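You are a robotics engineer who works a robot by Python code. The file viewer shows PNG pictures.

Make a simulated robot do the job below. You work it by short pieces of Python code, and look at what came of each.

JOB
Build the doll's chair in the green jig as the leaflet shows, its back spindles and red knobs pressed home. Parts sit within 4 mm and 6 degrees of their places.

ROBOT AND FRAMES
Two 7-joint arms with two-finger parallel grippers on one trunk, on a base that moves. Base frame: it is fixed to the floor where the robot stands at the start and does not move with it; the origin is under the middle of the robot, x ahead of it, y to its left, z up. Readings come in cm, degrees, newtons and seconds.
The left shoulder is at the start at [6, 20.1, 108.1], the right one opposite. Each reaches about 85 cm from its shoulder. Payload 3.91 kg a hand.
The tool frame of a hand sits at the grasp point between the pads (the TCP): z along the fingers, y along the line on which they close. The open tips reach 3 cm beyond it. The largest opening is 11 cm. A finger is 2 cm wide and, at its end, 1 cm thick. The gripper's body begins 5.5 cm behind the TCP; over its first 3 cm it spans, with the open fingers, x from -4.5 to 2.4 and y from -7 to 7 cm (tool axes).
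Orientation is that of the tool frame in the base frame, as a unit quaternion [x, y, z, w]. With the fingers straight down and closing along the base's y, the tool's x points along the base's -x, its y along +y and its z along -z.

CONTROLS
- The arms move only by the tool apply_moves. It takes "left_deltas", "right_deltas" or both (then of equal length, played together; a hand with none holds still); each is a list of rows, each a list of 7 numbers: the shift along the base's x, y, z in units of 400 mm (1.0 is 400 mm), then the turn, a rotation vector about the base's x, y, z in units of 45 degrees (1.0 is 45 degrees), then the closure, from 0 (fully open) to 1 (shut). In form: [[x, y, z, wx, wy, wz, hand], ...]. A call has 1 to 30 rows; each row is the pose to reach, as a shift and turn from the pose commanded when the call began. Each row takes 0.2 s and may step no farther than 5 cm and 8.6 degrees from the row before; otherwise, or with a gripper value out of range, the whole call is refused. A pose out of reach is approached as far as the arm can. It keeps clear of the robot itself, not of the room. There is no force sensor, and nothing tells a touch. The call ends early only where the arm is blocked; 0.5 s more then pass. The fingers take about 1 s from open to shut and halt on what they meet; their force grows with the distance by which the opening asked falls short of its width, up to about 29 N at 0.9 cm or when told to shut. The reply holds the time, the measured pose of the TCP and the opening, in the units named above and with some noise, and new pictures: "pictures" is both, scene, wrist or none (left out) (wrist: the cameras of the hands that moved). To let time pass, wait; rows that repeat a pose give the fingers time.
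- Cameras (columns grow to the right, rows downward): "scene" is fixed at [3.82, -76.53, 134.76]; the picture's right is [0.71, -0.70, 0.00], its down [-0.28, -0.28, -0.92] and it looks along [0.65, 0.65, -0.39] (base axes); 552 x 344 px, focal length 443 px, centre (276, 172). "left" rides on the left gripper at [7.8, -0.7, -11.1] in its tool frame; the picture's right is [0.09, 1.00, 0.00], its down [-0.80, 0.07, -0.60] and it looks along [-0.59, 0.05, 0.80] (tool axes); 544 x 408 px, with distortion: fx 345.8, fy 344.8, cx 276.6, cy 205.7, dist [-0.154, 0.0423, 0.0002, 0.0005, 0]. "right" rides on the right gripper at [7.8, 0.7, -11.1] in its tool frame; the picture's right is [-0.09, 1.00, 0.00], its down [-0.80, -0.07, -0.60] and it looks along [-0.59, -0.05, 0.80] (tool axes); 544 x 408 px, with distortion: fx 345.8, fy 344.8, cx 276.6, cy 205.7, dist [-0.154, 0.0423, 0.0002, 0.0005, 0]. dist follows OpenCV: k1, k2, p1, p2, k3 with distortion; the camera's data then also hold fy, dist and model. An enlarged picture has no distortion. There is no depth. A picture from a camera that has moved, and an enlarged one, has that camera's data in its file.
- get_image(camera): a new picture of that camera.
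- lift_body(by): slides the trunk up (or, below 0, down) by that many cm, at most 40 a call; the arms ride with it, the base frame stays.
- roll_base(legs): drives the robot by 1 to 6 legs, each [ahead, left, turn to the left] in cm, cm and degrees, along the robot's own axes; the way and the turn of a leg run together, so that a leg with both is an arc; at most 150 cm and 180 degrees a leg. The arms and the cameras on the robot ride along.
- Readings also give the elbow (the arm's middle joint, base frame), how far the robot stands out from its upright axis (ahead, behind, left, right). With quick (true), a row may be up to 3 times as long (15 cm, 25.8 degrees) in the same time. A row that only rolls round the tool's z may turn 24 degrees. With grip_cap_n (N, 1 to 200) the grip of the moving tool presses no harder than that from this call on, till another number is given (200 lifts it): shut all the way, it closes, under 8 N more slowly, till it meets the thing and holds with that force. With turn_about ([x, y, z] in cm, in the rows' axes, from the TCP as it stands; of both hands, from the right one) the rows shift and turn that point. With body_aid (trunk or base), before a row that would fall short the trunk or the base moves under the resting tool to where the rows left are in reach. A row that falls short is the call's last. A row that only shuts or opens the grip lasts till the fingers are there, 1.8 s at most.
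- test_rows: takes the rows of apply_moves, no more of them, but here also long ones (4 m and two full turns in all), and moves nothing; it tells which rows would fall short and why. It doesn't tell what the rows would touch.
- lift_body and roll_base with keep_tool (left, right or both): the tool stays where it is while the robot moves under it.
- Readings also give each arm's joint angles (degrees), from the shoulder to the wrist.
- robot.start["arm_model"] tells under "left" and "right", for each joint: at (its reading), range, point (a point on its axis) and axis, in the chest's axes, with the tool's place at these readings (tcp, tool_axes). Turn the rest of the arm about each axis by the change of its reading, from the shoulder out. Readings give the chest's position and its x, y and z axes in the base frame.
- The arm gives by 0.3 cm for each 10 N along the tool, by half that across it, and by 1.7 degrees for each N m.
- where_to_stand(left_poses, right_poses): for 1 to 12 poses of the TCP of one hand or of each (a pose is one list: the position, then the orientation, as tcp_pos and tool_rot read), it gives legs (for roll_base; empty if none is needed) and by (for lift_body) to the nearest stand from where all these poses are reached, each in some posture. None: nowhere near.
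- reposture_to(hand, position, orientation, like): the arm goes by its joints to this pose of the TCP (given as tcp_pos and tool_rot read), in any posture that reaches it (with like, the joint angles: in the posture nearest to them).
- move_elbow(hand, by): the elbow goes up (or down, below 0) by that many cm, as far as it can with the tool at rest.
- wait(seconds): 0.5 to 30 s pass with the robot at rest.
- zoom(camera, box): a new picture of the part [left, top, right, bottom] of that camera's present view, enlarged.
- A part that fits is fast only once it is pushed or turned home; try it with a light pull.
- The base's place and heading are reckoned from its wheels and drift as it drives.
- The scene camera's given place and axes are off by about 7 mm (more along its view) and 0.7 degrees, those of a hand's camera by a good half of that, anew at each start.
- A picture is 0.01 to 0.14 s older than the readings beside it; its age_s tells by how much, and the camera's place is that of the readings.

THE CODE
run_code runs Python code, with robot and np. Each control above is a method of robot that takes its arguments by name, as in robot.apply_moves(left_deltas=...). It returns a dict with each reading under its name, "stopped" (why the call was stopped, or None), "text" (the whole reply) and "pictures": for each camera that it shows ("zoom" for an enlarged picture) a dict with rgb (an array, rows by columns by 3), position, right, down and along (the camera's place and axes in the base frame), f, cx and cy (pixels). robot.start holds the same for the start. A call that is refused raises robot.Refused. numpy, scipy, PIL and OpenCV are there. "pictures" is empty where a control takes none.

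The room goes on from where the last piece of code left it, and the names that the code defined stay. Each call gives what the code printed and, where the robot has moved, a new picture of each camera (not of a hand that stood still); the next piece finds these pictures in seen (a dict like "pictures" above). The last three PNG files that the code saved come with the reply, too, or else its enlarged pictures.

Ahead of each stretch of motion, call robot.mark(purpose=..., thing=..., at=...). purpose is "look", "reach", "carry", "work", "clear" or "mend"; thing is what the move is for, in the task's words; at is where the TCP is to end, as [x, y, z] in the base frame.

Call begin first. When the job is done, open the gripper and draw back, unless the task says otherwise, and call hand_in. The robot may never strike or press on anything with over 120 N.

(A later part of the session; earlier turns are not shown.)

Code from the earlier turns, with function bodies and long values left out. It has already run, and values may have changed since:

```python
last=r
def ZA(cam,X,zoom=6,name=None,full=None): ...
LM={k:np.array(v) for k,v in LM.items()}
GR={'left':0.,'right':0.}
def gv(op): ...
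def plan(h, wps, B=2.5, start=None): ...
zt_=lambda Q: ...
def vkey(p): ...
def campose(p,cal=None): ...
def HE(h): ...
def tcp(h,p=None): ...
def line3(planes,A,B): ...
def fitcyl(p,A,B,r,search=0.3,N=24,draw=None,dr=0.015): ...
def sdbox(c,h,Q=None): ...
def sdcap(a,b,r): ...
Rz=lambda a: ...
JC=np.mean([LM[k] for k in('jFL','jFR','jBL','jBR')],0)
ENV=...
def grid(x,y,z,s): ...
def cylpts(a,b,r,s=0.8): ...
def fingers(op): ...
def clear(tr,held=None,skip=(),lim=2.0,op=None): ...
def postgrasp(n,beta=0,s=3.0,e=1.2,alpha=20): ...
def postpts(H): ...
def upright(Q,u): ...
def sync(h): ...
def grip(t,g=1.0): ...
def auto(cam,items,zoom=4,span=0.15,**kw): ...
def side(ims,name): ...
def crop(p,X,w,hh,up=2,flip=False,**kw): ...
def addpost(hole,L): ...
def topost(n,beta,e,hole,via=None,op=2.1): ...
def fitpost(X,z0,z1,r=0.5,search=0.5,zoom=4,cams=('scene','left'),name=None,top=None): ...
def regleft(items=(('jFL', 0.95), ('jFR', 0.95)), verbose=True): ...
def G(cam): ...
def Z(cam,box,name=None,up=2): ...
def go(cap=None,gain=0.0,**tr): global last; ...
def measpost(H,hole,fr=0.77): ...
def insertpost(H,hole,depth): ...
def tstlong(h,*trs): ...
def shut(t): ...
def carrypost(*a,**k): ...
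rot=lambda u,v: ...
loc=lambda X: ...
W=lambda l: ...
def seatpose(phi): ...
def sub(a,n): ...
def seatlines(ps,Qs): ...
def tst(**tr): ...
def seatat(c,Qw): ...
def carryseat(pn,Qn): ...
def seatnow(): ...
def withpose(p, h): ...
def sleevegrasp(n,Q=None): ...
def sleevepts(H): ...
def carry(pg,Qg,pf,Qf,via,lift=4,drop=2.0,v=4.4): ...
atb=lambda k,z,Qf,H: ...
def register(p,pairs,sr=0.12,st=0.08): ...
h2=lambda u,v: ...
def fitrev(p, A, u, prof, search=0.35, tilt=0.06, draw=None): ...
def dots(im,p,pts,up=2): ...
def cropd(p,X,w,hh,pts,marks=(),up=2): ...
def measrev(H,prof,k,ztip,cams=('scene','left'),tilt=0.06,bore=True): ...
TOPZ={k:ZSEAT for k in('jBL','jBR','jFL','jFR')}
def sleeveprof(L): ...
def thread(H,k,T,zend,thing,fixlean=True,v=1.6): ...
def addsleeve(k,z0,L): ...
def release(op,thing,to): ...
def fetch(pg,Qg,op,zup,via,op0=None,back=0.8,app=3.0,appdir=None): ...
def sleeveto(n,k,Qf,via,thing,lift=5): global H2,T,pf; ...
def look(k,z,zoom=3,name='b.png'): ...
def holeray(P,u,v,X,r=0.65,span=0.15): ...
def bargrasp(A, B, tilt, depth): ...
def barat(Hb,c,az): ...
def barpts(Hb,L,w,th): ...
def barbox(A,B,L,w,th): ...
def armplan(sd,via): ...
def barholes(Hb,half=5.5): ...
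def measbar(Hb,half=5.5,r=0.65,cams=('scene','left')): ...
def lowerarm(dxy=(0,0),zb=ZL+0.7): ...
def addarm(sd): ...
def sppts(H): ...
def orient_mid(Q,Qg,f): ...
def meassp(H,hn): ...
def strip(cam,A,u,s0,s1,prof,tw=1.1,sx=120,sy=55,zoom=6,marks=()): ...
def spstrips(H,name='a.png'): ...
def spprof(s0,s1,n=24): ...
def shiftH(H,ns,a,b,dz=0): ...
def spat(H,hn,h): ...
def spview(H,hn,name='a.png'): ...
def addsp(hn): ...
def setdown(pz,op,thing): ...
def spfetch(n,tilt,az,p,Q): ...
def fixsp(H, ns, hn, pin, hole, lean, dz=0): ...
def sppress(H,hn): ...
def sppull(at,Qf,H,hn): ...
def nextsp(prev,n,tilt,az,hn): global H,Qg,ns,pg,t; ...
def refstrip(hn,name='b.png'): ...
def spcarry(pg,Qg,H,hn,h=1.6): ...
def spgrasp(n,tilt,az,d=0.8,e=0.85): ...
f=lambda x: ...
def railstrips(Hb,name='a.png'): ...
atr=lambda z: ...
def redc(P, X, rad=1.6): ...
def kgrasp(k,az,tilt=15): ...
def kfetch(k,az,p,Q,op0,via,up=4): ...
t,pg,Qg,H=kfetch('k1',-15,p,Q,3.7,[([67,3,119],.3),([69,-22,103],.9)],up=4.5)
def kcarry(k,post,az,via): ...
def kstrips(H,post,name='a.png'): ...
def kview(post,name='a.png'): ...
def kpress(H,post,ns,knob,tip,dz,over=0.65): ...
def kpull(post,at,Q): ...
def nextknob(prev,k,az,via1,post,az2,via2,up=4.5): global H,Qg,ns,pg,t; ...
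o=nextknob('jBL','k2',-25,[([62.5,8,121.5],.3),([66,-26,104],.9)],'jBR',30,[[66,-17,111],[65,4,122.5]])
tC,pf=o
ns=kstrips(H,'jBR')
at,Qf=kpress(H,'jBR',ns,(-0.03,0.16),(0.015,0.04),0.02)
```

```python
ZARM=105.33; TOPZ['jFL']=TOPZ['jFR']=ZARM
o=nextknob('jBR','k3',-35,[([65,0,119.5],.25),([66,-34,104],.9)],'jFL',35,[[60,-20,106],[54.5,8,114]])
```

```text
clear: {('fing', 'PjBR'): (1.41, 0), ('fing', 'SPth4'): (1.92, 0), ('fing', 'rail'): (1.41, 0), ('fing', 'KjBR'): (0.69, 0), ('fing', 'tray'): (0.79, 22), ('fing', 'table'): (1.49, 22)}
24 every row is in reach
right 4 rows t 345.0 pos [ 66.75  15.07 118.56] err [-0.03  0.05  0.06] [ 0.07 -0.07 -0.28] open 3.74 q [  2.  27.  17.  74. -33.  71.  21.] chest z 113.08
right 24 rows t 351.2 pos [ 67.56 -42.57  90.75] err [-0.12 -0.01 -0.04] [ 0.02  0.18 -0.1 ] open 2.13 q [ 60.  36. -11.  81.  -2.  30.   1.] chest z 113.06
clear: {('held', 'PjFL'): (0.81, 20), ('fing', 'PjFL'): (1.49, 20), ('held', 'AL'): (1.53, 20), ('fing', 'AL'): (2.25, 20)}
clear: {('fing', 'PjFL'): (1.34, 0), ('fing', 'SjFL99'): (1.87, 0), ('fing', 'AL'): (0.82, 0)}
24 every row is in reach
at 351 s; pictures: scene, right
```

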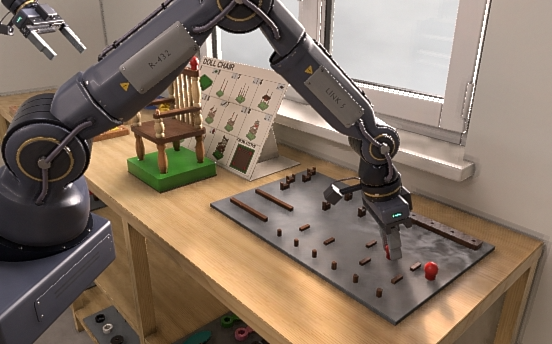

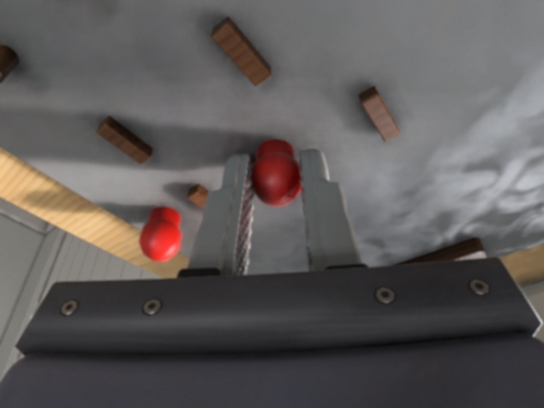

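```python
tC,pf=o; robot.mark(purpose='carry',thing='red knob',at=pf.tolist()); r=go(right=tC); ns=kstrips(H,'jFL')
```

```text
right 23 rows t 356.7 pos [ 56.52  27.82 110.71] err [ 0.05 -0.11  0.01] [-0.09  0.06  0.11] open 2.13 q [ -9.  39.  23.  82. -44.  63.  43.] chest z 113.02
[ 56.94  28.26 106.82] [array([ 0.89, -0.46, -0.  ]), array([-0.85, -0.53,  0.  ])]
at 357 s; pictures: scene, right, a.png
```

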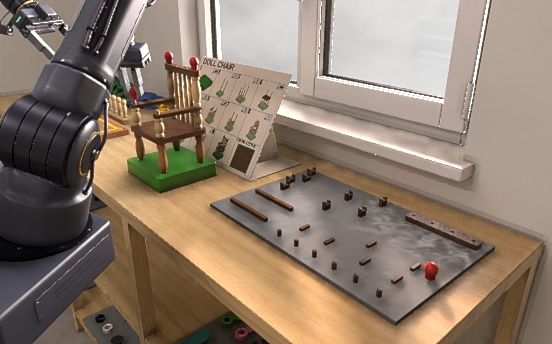

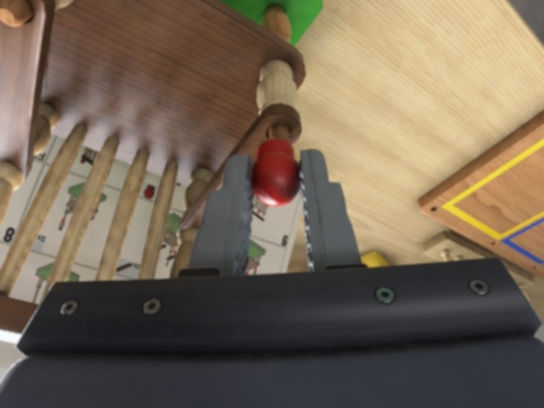

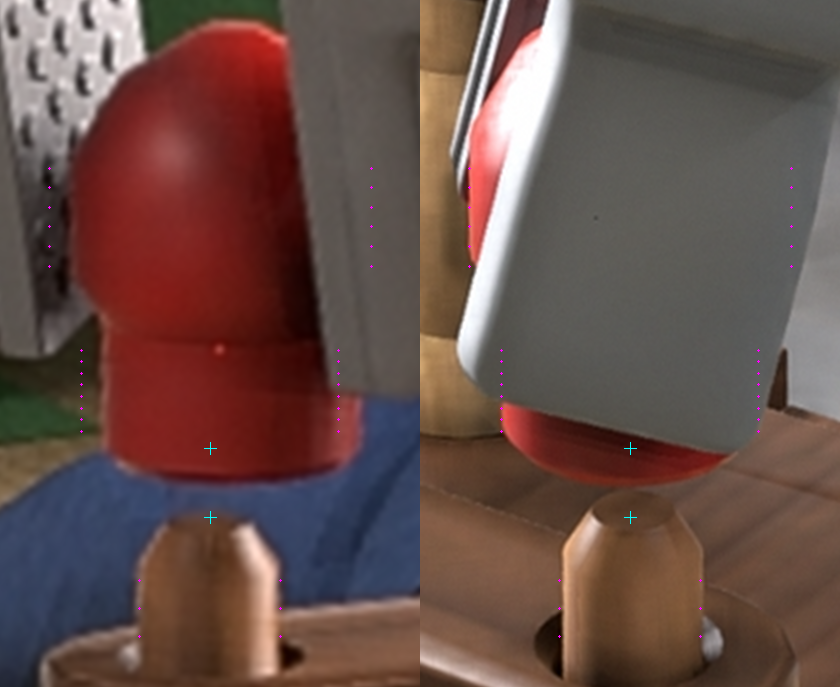

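```python
at,Qf=kpress(H,'jFL',ns,(0.155,0.0),(-0.015,0.02),0.02)
```

```text
shift [ 0.12 -0.15]
right 10 rows t 358.9 pos [ 56.31  28.06 109.26] err [-0.05 -0.02  0.73] [ 0.18 -0.31  0.03] open 2.13 q [ -8.  40.  24.  84. -46.  61.  45.] chest z 113.11
at 359 s; pictures: scene, right, a.png
```

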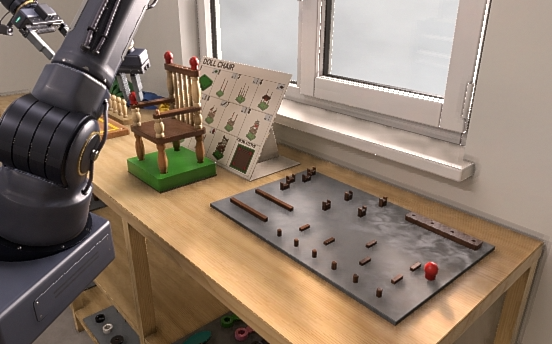

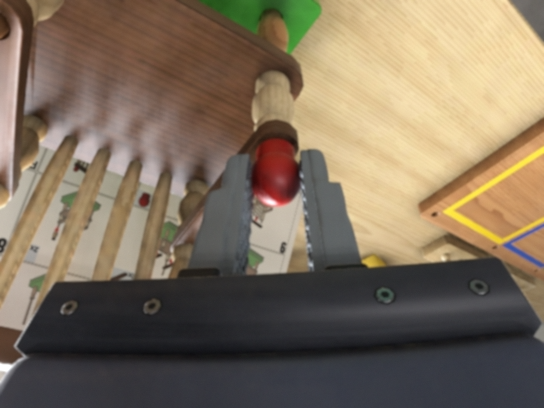

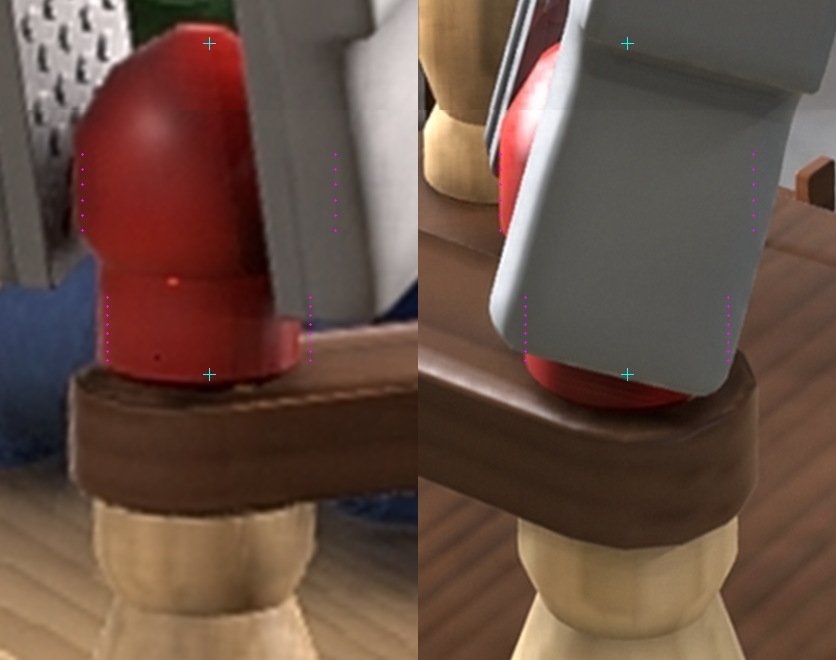

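```python
kpull('jFL',at,Qf)
```

```text
right 4 rows t 360.0 pos [ 56.38  27.99 109.5 ] err [ 0.02 -0.09 -0.1 ] [-0.07 -0.01  0.13] open 2.13 q [ -8.  40.  24.  83. -45.  62.  44.] chest z 113.09
at 360 s; pictures: scene, b.png
```

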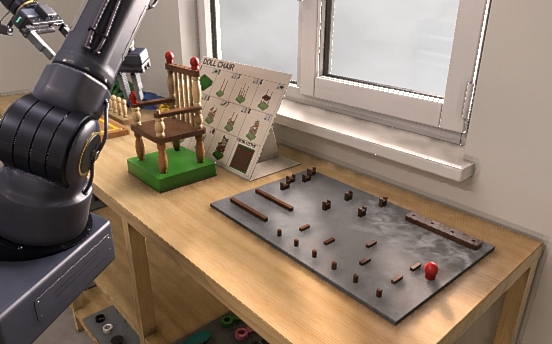

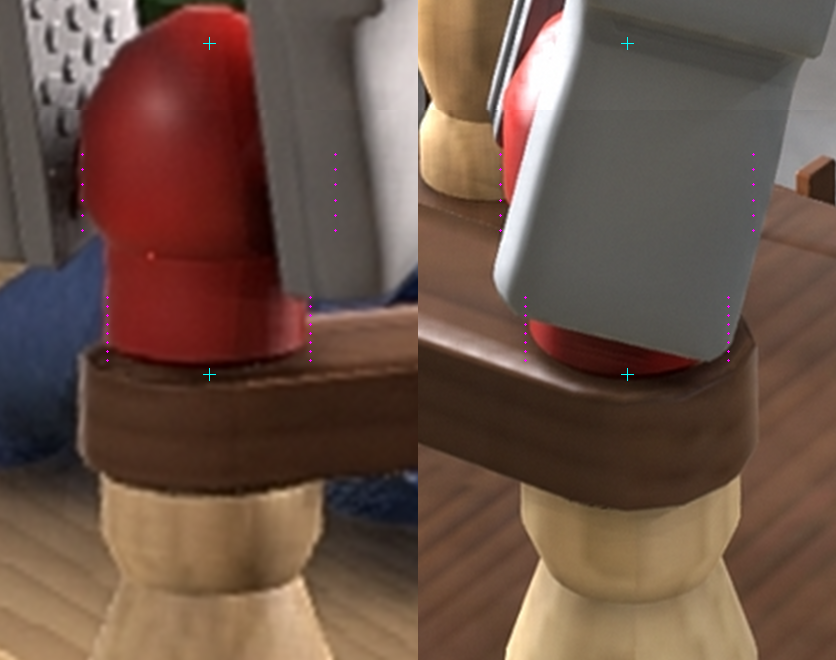

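```python
from PIL import Image
a=np.array(Image.open('a.png').convert('RGB')); b=np.array(Image.open('b.png').convert('RGB')); print(a.shape,b.shape)
Image.fromarray(np.hstack([a[:,:418],b[:,:418],a[:,418:],b[:,418:]])).save('c.png')
```

```text
(660, 836, 3) (660, 836, 3)
at 360 s; pictures: c.png
```

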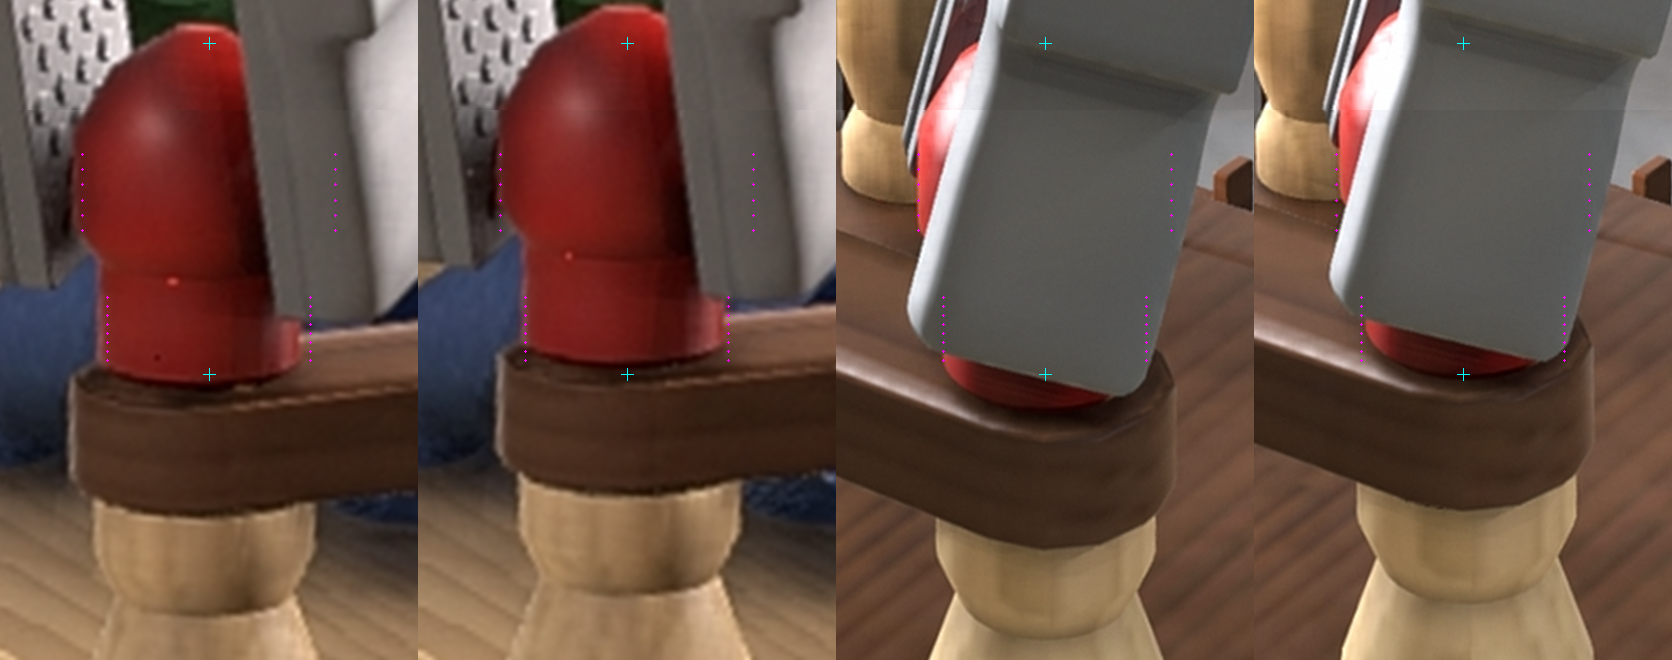

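```python
o=nextknob('jFL','k4',-40,[([55,8,114],.3),([64,-42,103],.9)],'jFR',30,[[60,-26,106],[55.5,2,114]])
print(o is not None, last['right_opening'])
```

```text
clear: {('fing', 'PjFL'): (1.24, 0), ('fing', 'AL'): (1.49, 0), ('fing', 'KjFL'): (0.51, 0), ('fing', 'tray'): (0.79, 26), ('fing', 'table'): (1.49, 26)}
28 every row is in reach
right 4 rows t 361.3 pos [ 56.41  28.1  109.33] err [0.06 0.01 0.06] [-0.14  0.06  0.14] open 3.66 q [ -8.  40.  24.  83. -45.  62.  45.] chest z 113.1
right 28 rows t 368.5 pos [ 67.16 -50.49  90.74] err [-0.09  0.12 -0.05] [-0.11  0.14 -0.13] open 2.17 q [ 66.  42. -14.  67.   8.  38.  -7.] chest z 112.94
clear: {('held', 'PjFR'): (0.81, 19), ('fing', 'PjFR'): (1.49, 19), ('held', 'AR'): (1.53, 19), ('fing', 'AR'): (2.25, 19)}
clear: {('fing', 'PjFR'): (1.34, 0), ('fing', 'SjFR99'): (1.87, 0), ('fing', 'AR'): (0.81, 0)}
23 every row is in reach
True 2.17
at 368 s; pictures: scene, right
```

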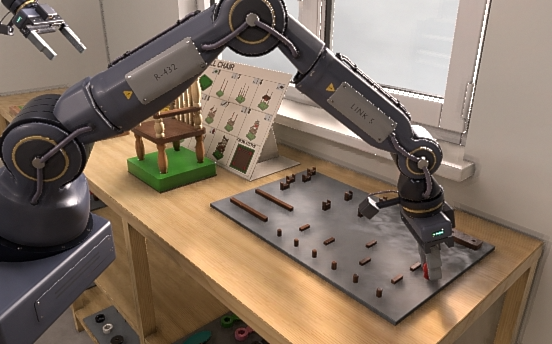

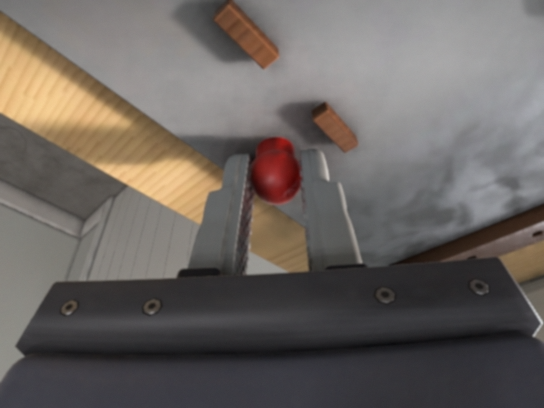

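```python
tC,pf=o; robot.mark(purpose='carry',thing='red knob',at=pf.tolist()); r=go(right=tC); ns=kstrips(H,'jFR')
```

```text
right 22 rows t 373.9 pos [ 55.59  15.66 110.66] err [-0.12  0.06 -0.03] [-0.13 -0.02 -0.18] open 2.17 q [  1.  21.  22. 103. -40.  56.  42.] chest z 113.03
[ 56.2   15.88 106.82] [array([ 0.87, -0.5 , -0.  ]), array([-0.93, -0.38,  0.  ])]
at 374 s; pictures: scene, right, a.png
```

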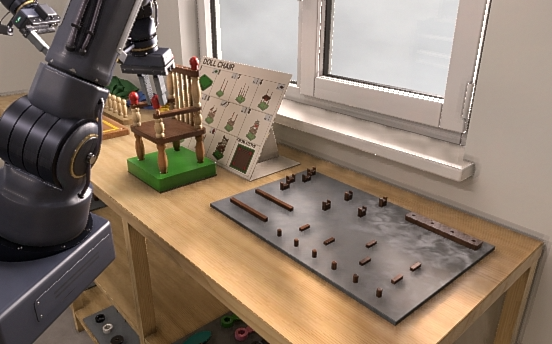

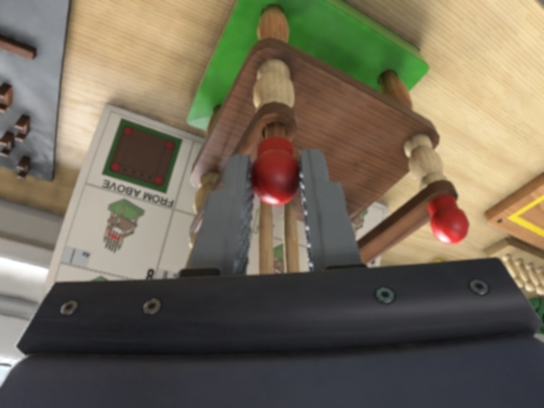

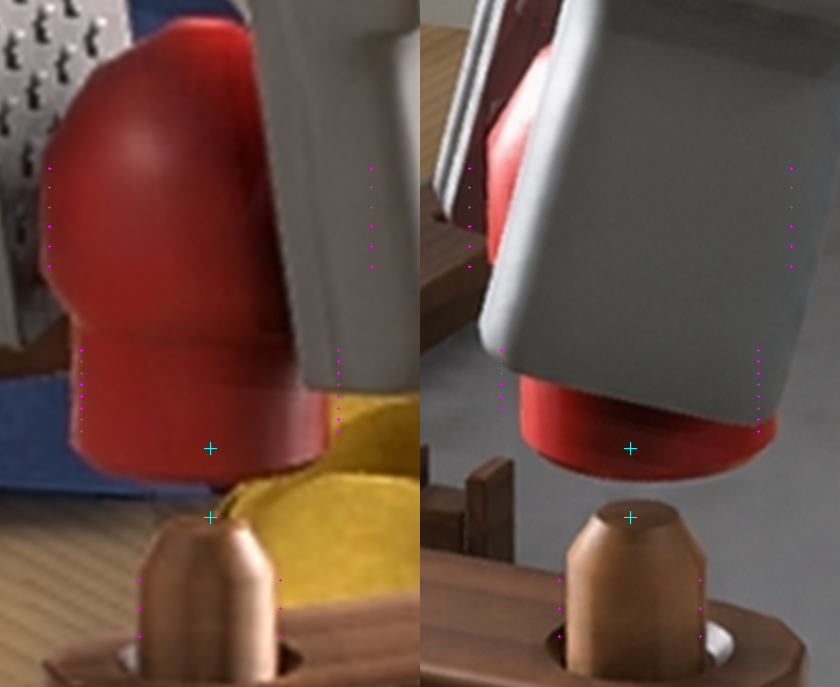

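```python
at,Qf=kpress(H,'jFR',ns,(-0.071,0.132),(-0.02,0.046),dz=0.04)
```

```text
shift [-0.08 -0.03]
right 10 rows t 376.3 pos [ 55.71  15.67 109.26] err [-0.08  0.04  0.74] [ 0.27 -0.46 -0.12] open 2.17 q [  2.  22.  21. 104. -42.  53.  43.] chest z 113.09
at 376 s; pictures: scene, right, a.png
```

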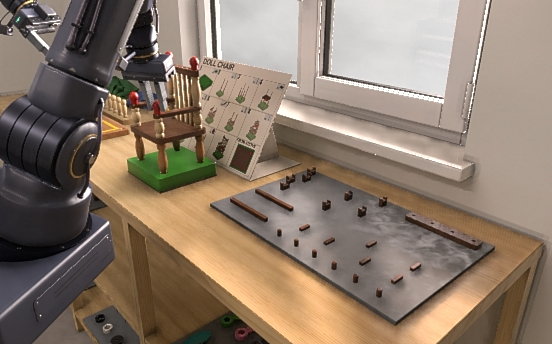

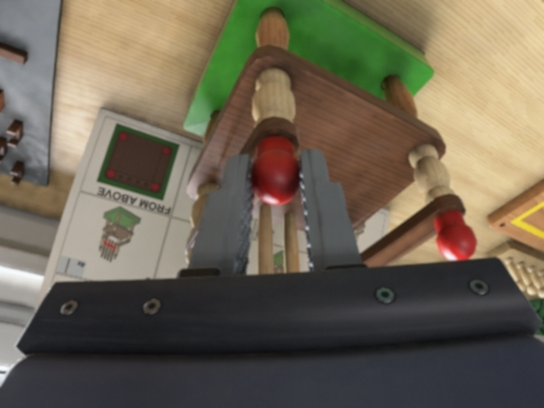

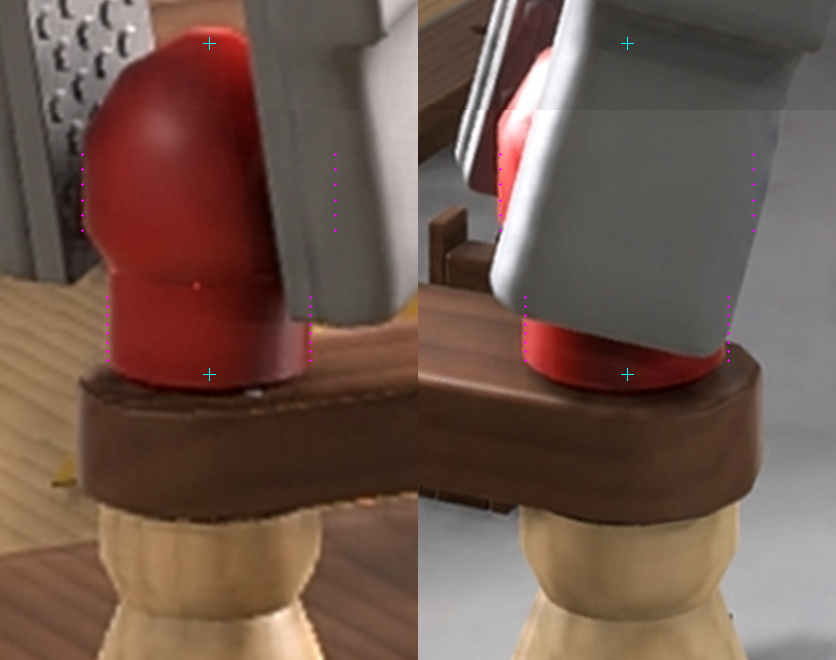

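```python
kpull('jFR',at,Qf)
a=np.array(Image.open('a.png').convert('RGB')); b=np.array(Image.open('b.png').convert('RGB'))
Image.fromarray(np.hstack([a[:,:418],b[:,:418],a[:,418:],b[:,418:]])).save('c.png')
```

```text
right 4 rows t 377.5 pos [ 55.78  15.54 109.48] err [-0.01 -0.09 -0.11] [-0.02  0.04 -0.23] open 2.17 q [  1.  22.  21. 104. -41.  54.  42.] chest z 113.05
at 378 s; pictures: scene, b.png, c.png
```

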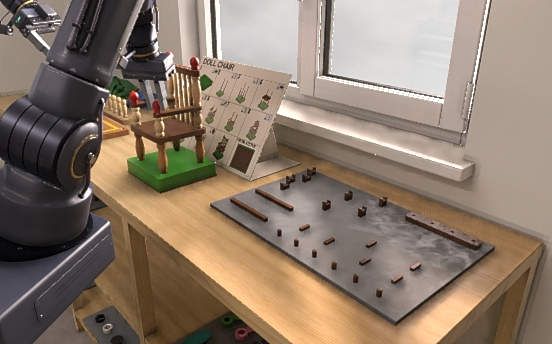

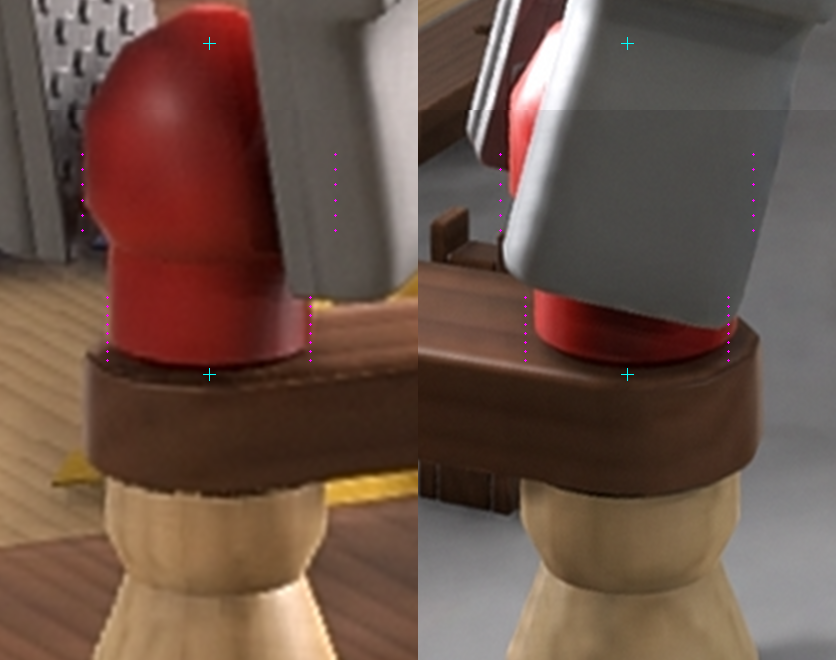

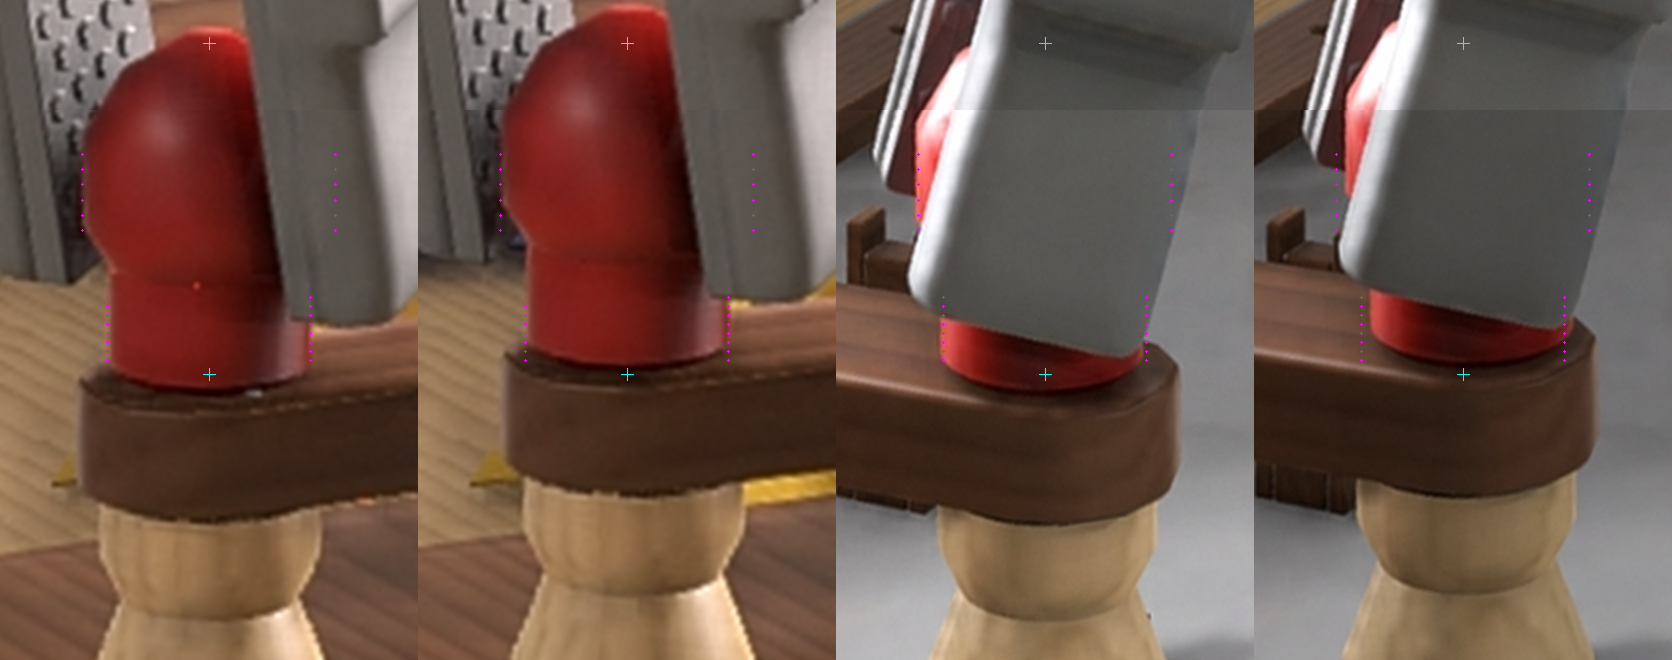

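```python
pz=at(TOPZ['jFR']+0.08)
ENV['KjFR']=sdcap(np.r_[LM['jFR'][:2],TOPZ['jFR']],np.r_[LM['jFR'][:2],TOPZ['jFR']+3.1],1.15)
GR['right']=gv(3.7); pe=np.array([47.,8.,119.])
t=plan('right',[(pz+[0,0,4.5]-0.5*np.r_[zt_(Qf)[:2],0]*4.5,Qf,gv(3.7),2.2),(pe,Qf,0.)],start=(pz,Qf))
clear(t,lim=3); n,txt=tst(right=t); print(n,txt)
if txt.startswith('every'):
    setdown(pz,3.7,'red knob'); robot.mark(purpose='clear',thing='red knob',at=pe.tolist()); r=go(right=t)
    print(last['right_opening'],last['left_opening'])
    ZA('scene',np.r_[JC[:2],103.],4.2,'a.png')
```

```text
clear: {('fing', 'PjFR'): (1.38, 0), ('fing', 'SjFR99'): (2.38, 0), ('fing', 'AR'): (1.3, 0), ('fing', 'KjFR'): (0.69, 0)}
8 every row is in reach
right 4 rows t 378.8 pos [ 55.78  15.61 109.34] err [-0.01 -0.02  0.09] [-0.1   0.06 -0.19] open 3.63 q [  2.  22.  21. 104. -41.  54.  42.] chest z 113.06
right 8 rows t 380.8 pos [ 46.85   7.88 119.13] err [-0.15 -0.12  0.13] [-0.14  0.08 -0.07] open 11.0 q [  1.  -4.  25. 113. -26.  67.  34.] chest z 112.98
11.0 10.88
at 381 s; pictures: scene, right, a.png
```

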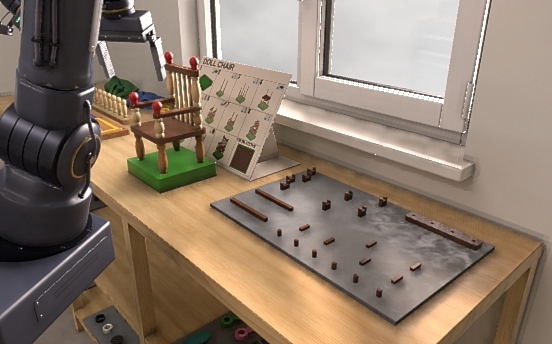

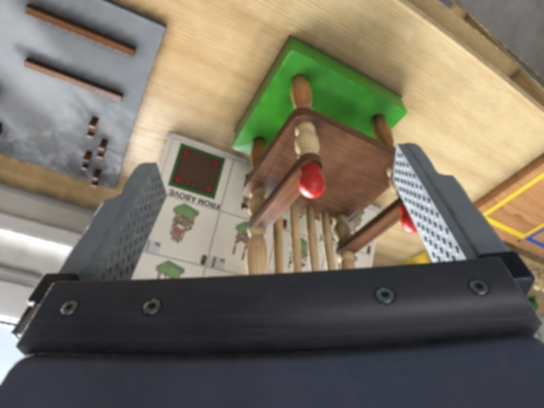

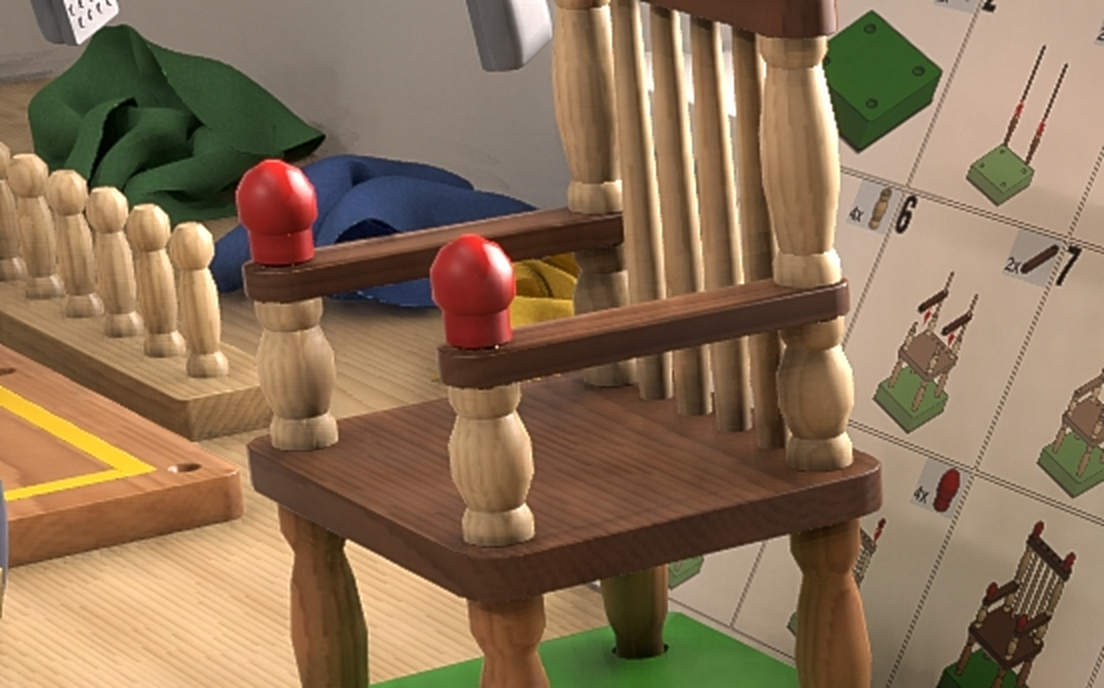

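```python
ims=[]
for post in ('jBL','jBR','jFL','jFR'):
    kview(post,'t.png'); ims.append(np.array(Image.open('t.png').convert('RGB')))
Image.fromarray(np.vstack([np.hstack(ims[:2]),np.hstack(ims[2:])])).save('a.png')
s=robot.zoom(camera='scene',box=[60,45,305,198])['pictures']['zoom']['rgb']; Image.fromarray(s).save('b.png')
l=robot.get_image(camera='left')['pictures']['left']['rgb']; Image.fromarray(l).resize((1088,816),Image.LANCZOS).save('c.png')
import os; os.remove('t.png')
```

```text
at 381 s; pictures: a.png, b.png, c.png
```

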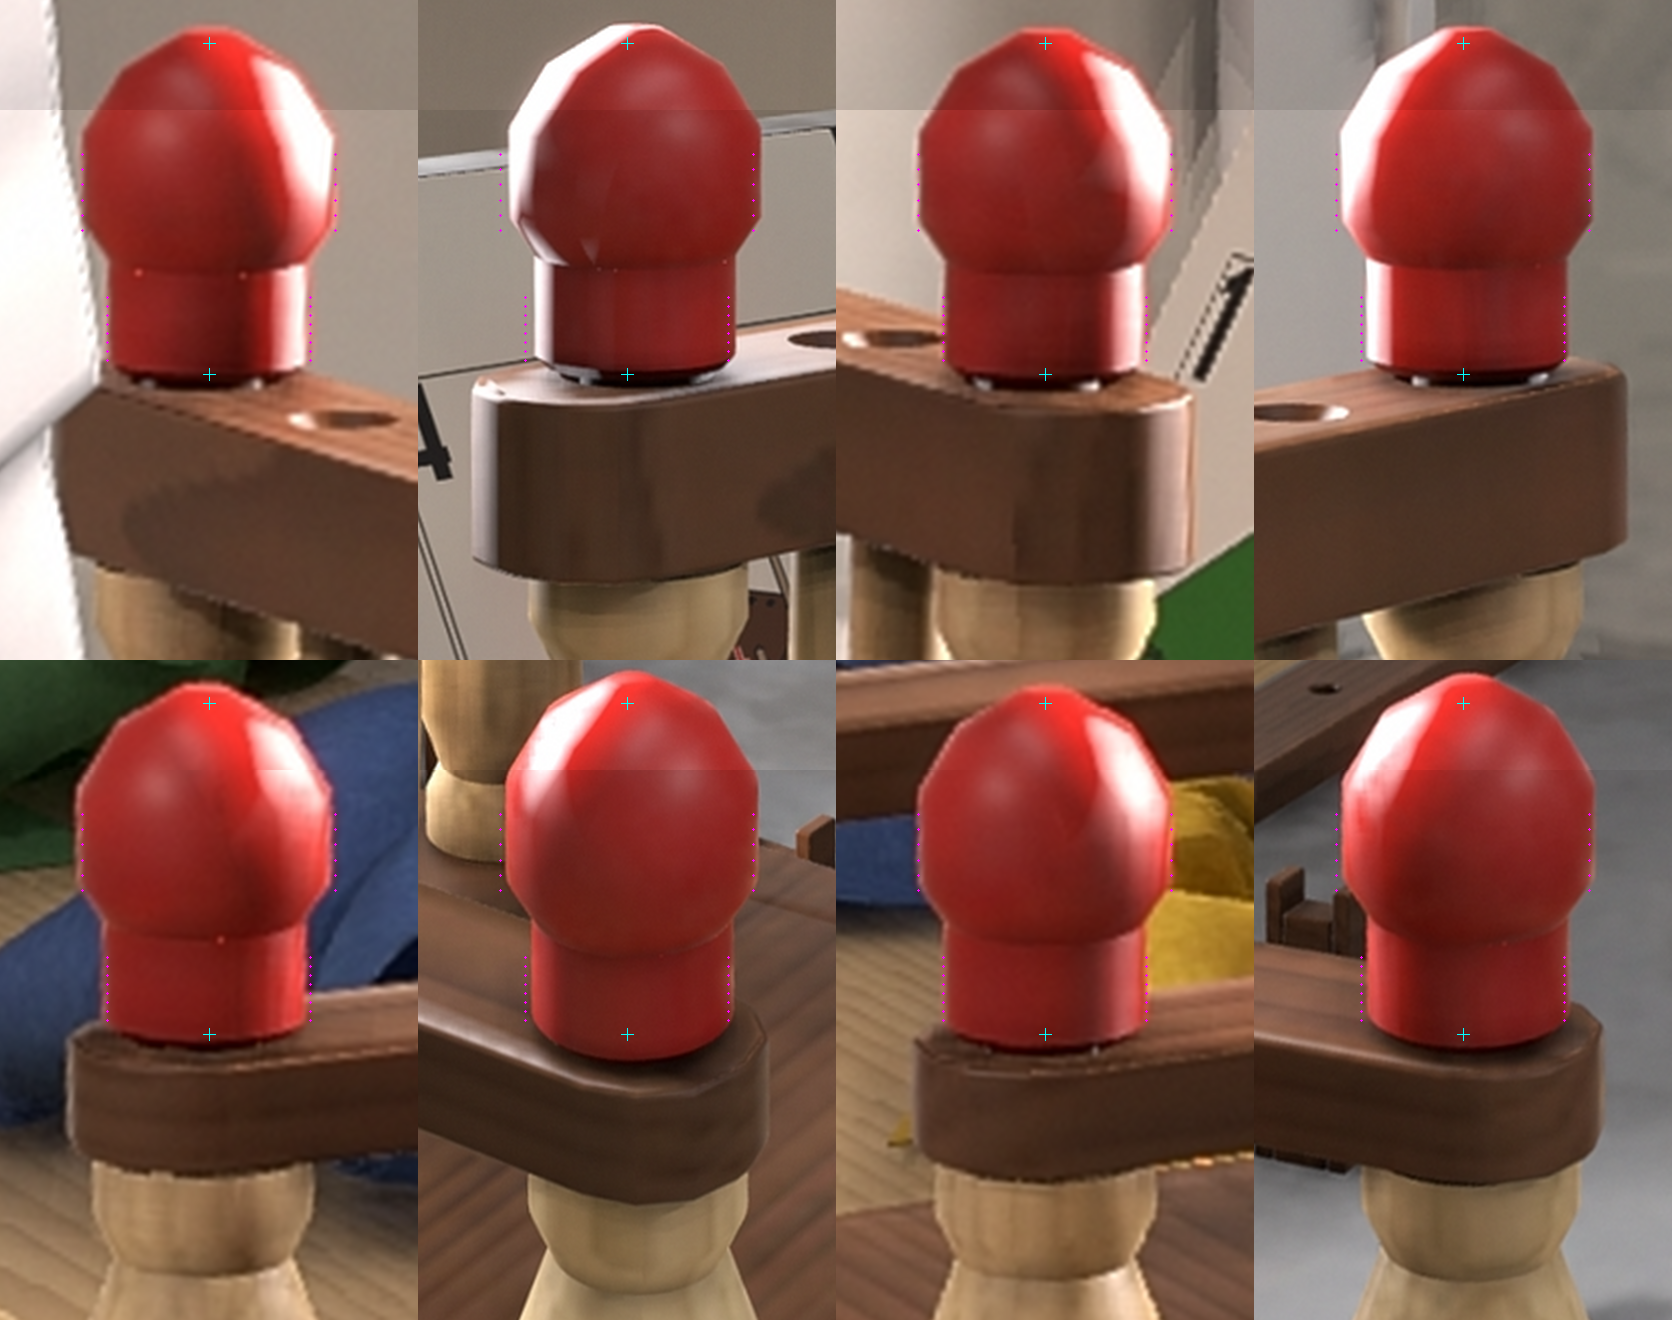

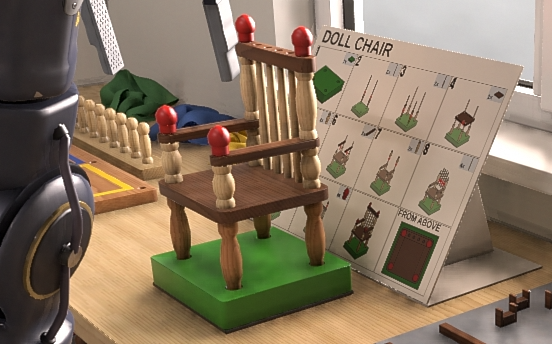

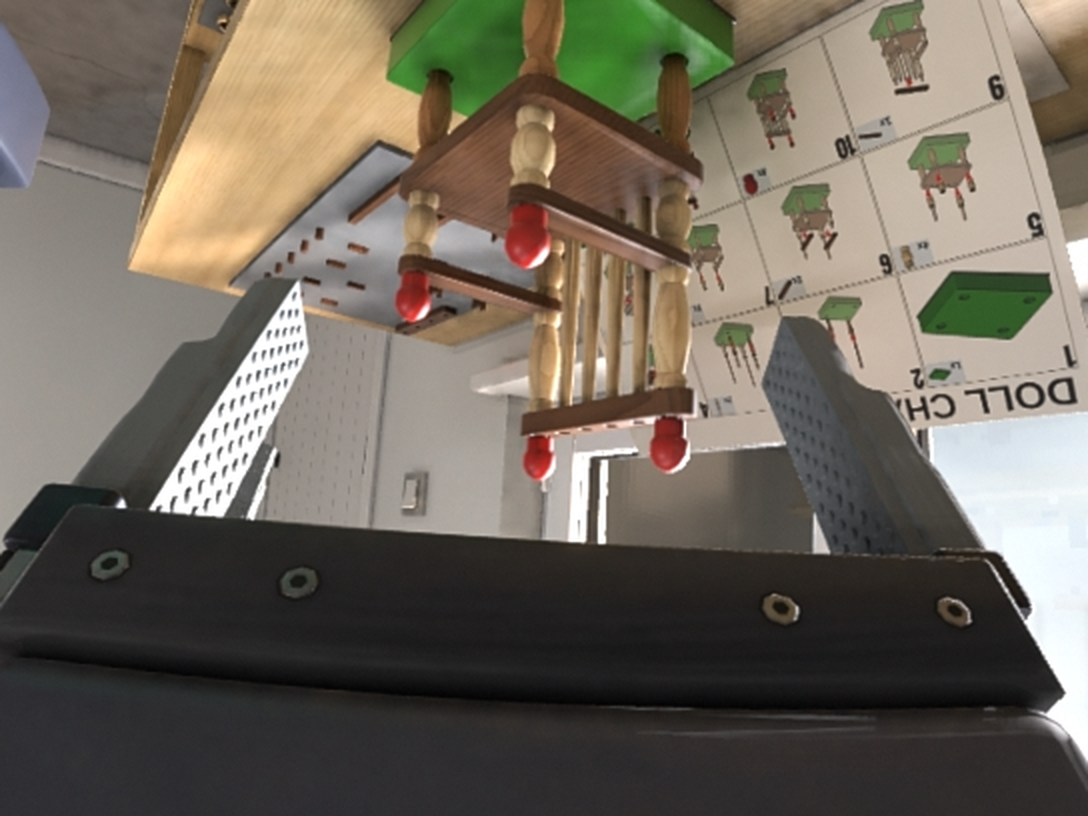

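Request:
hand_in()

```text
Handed in.
```

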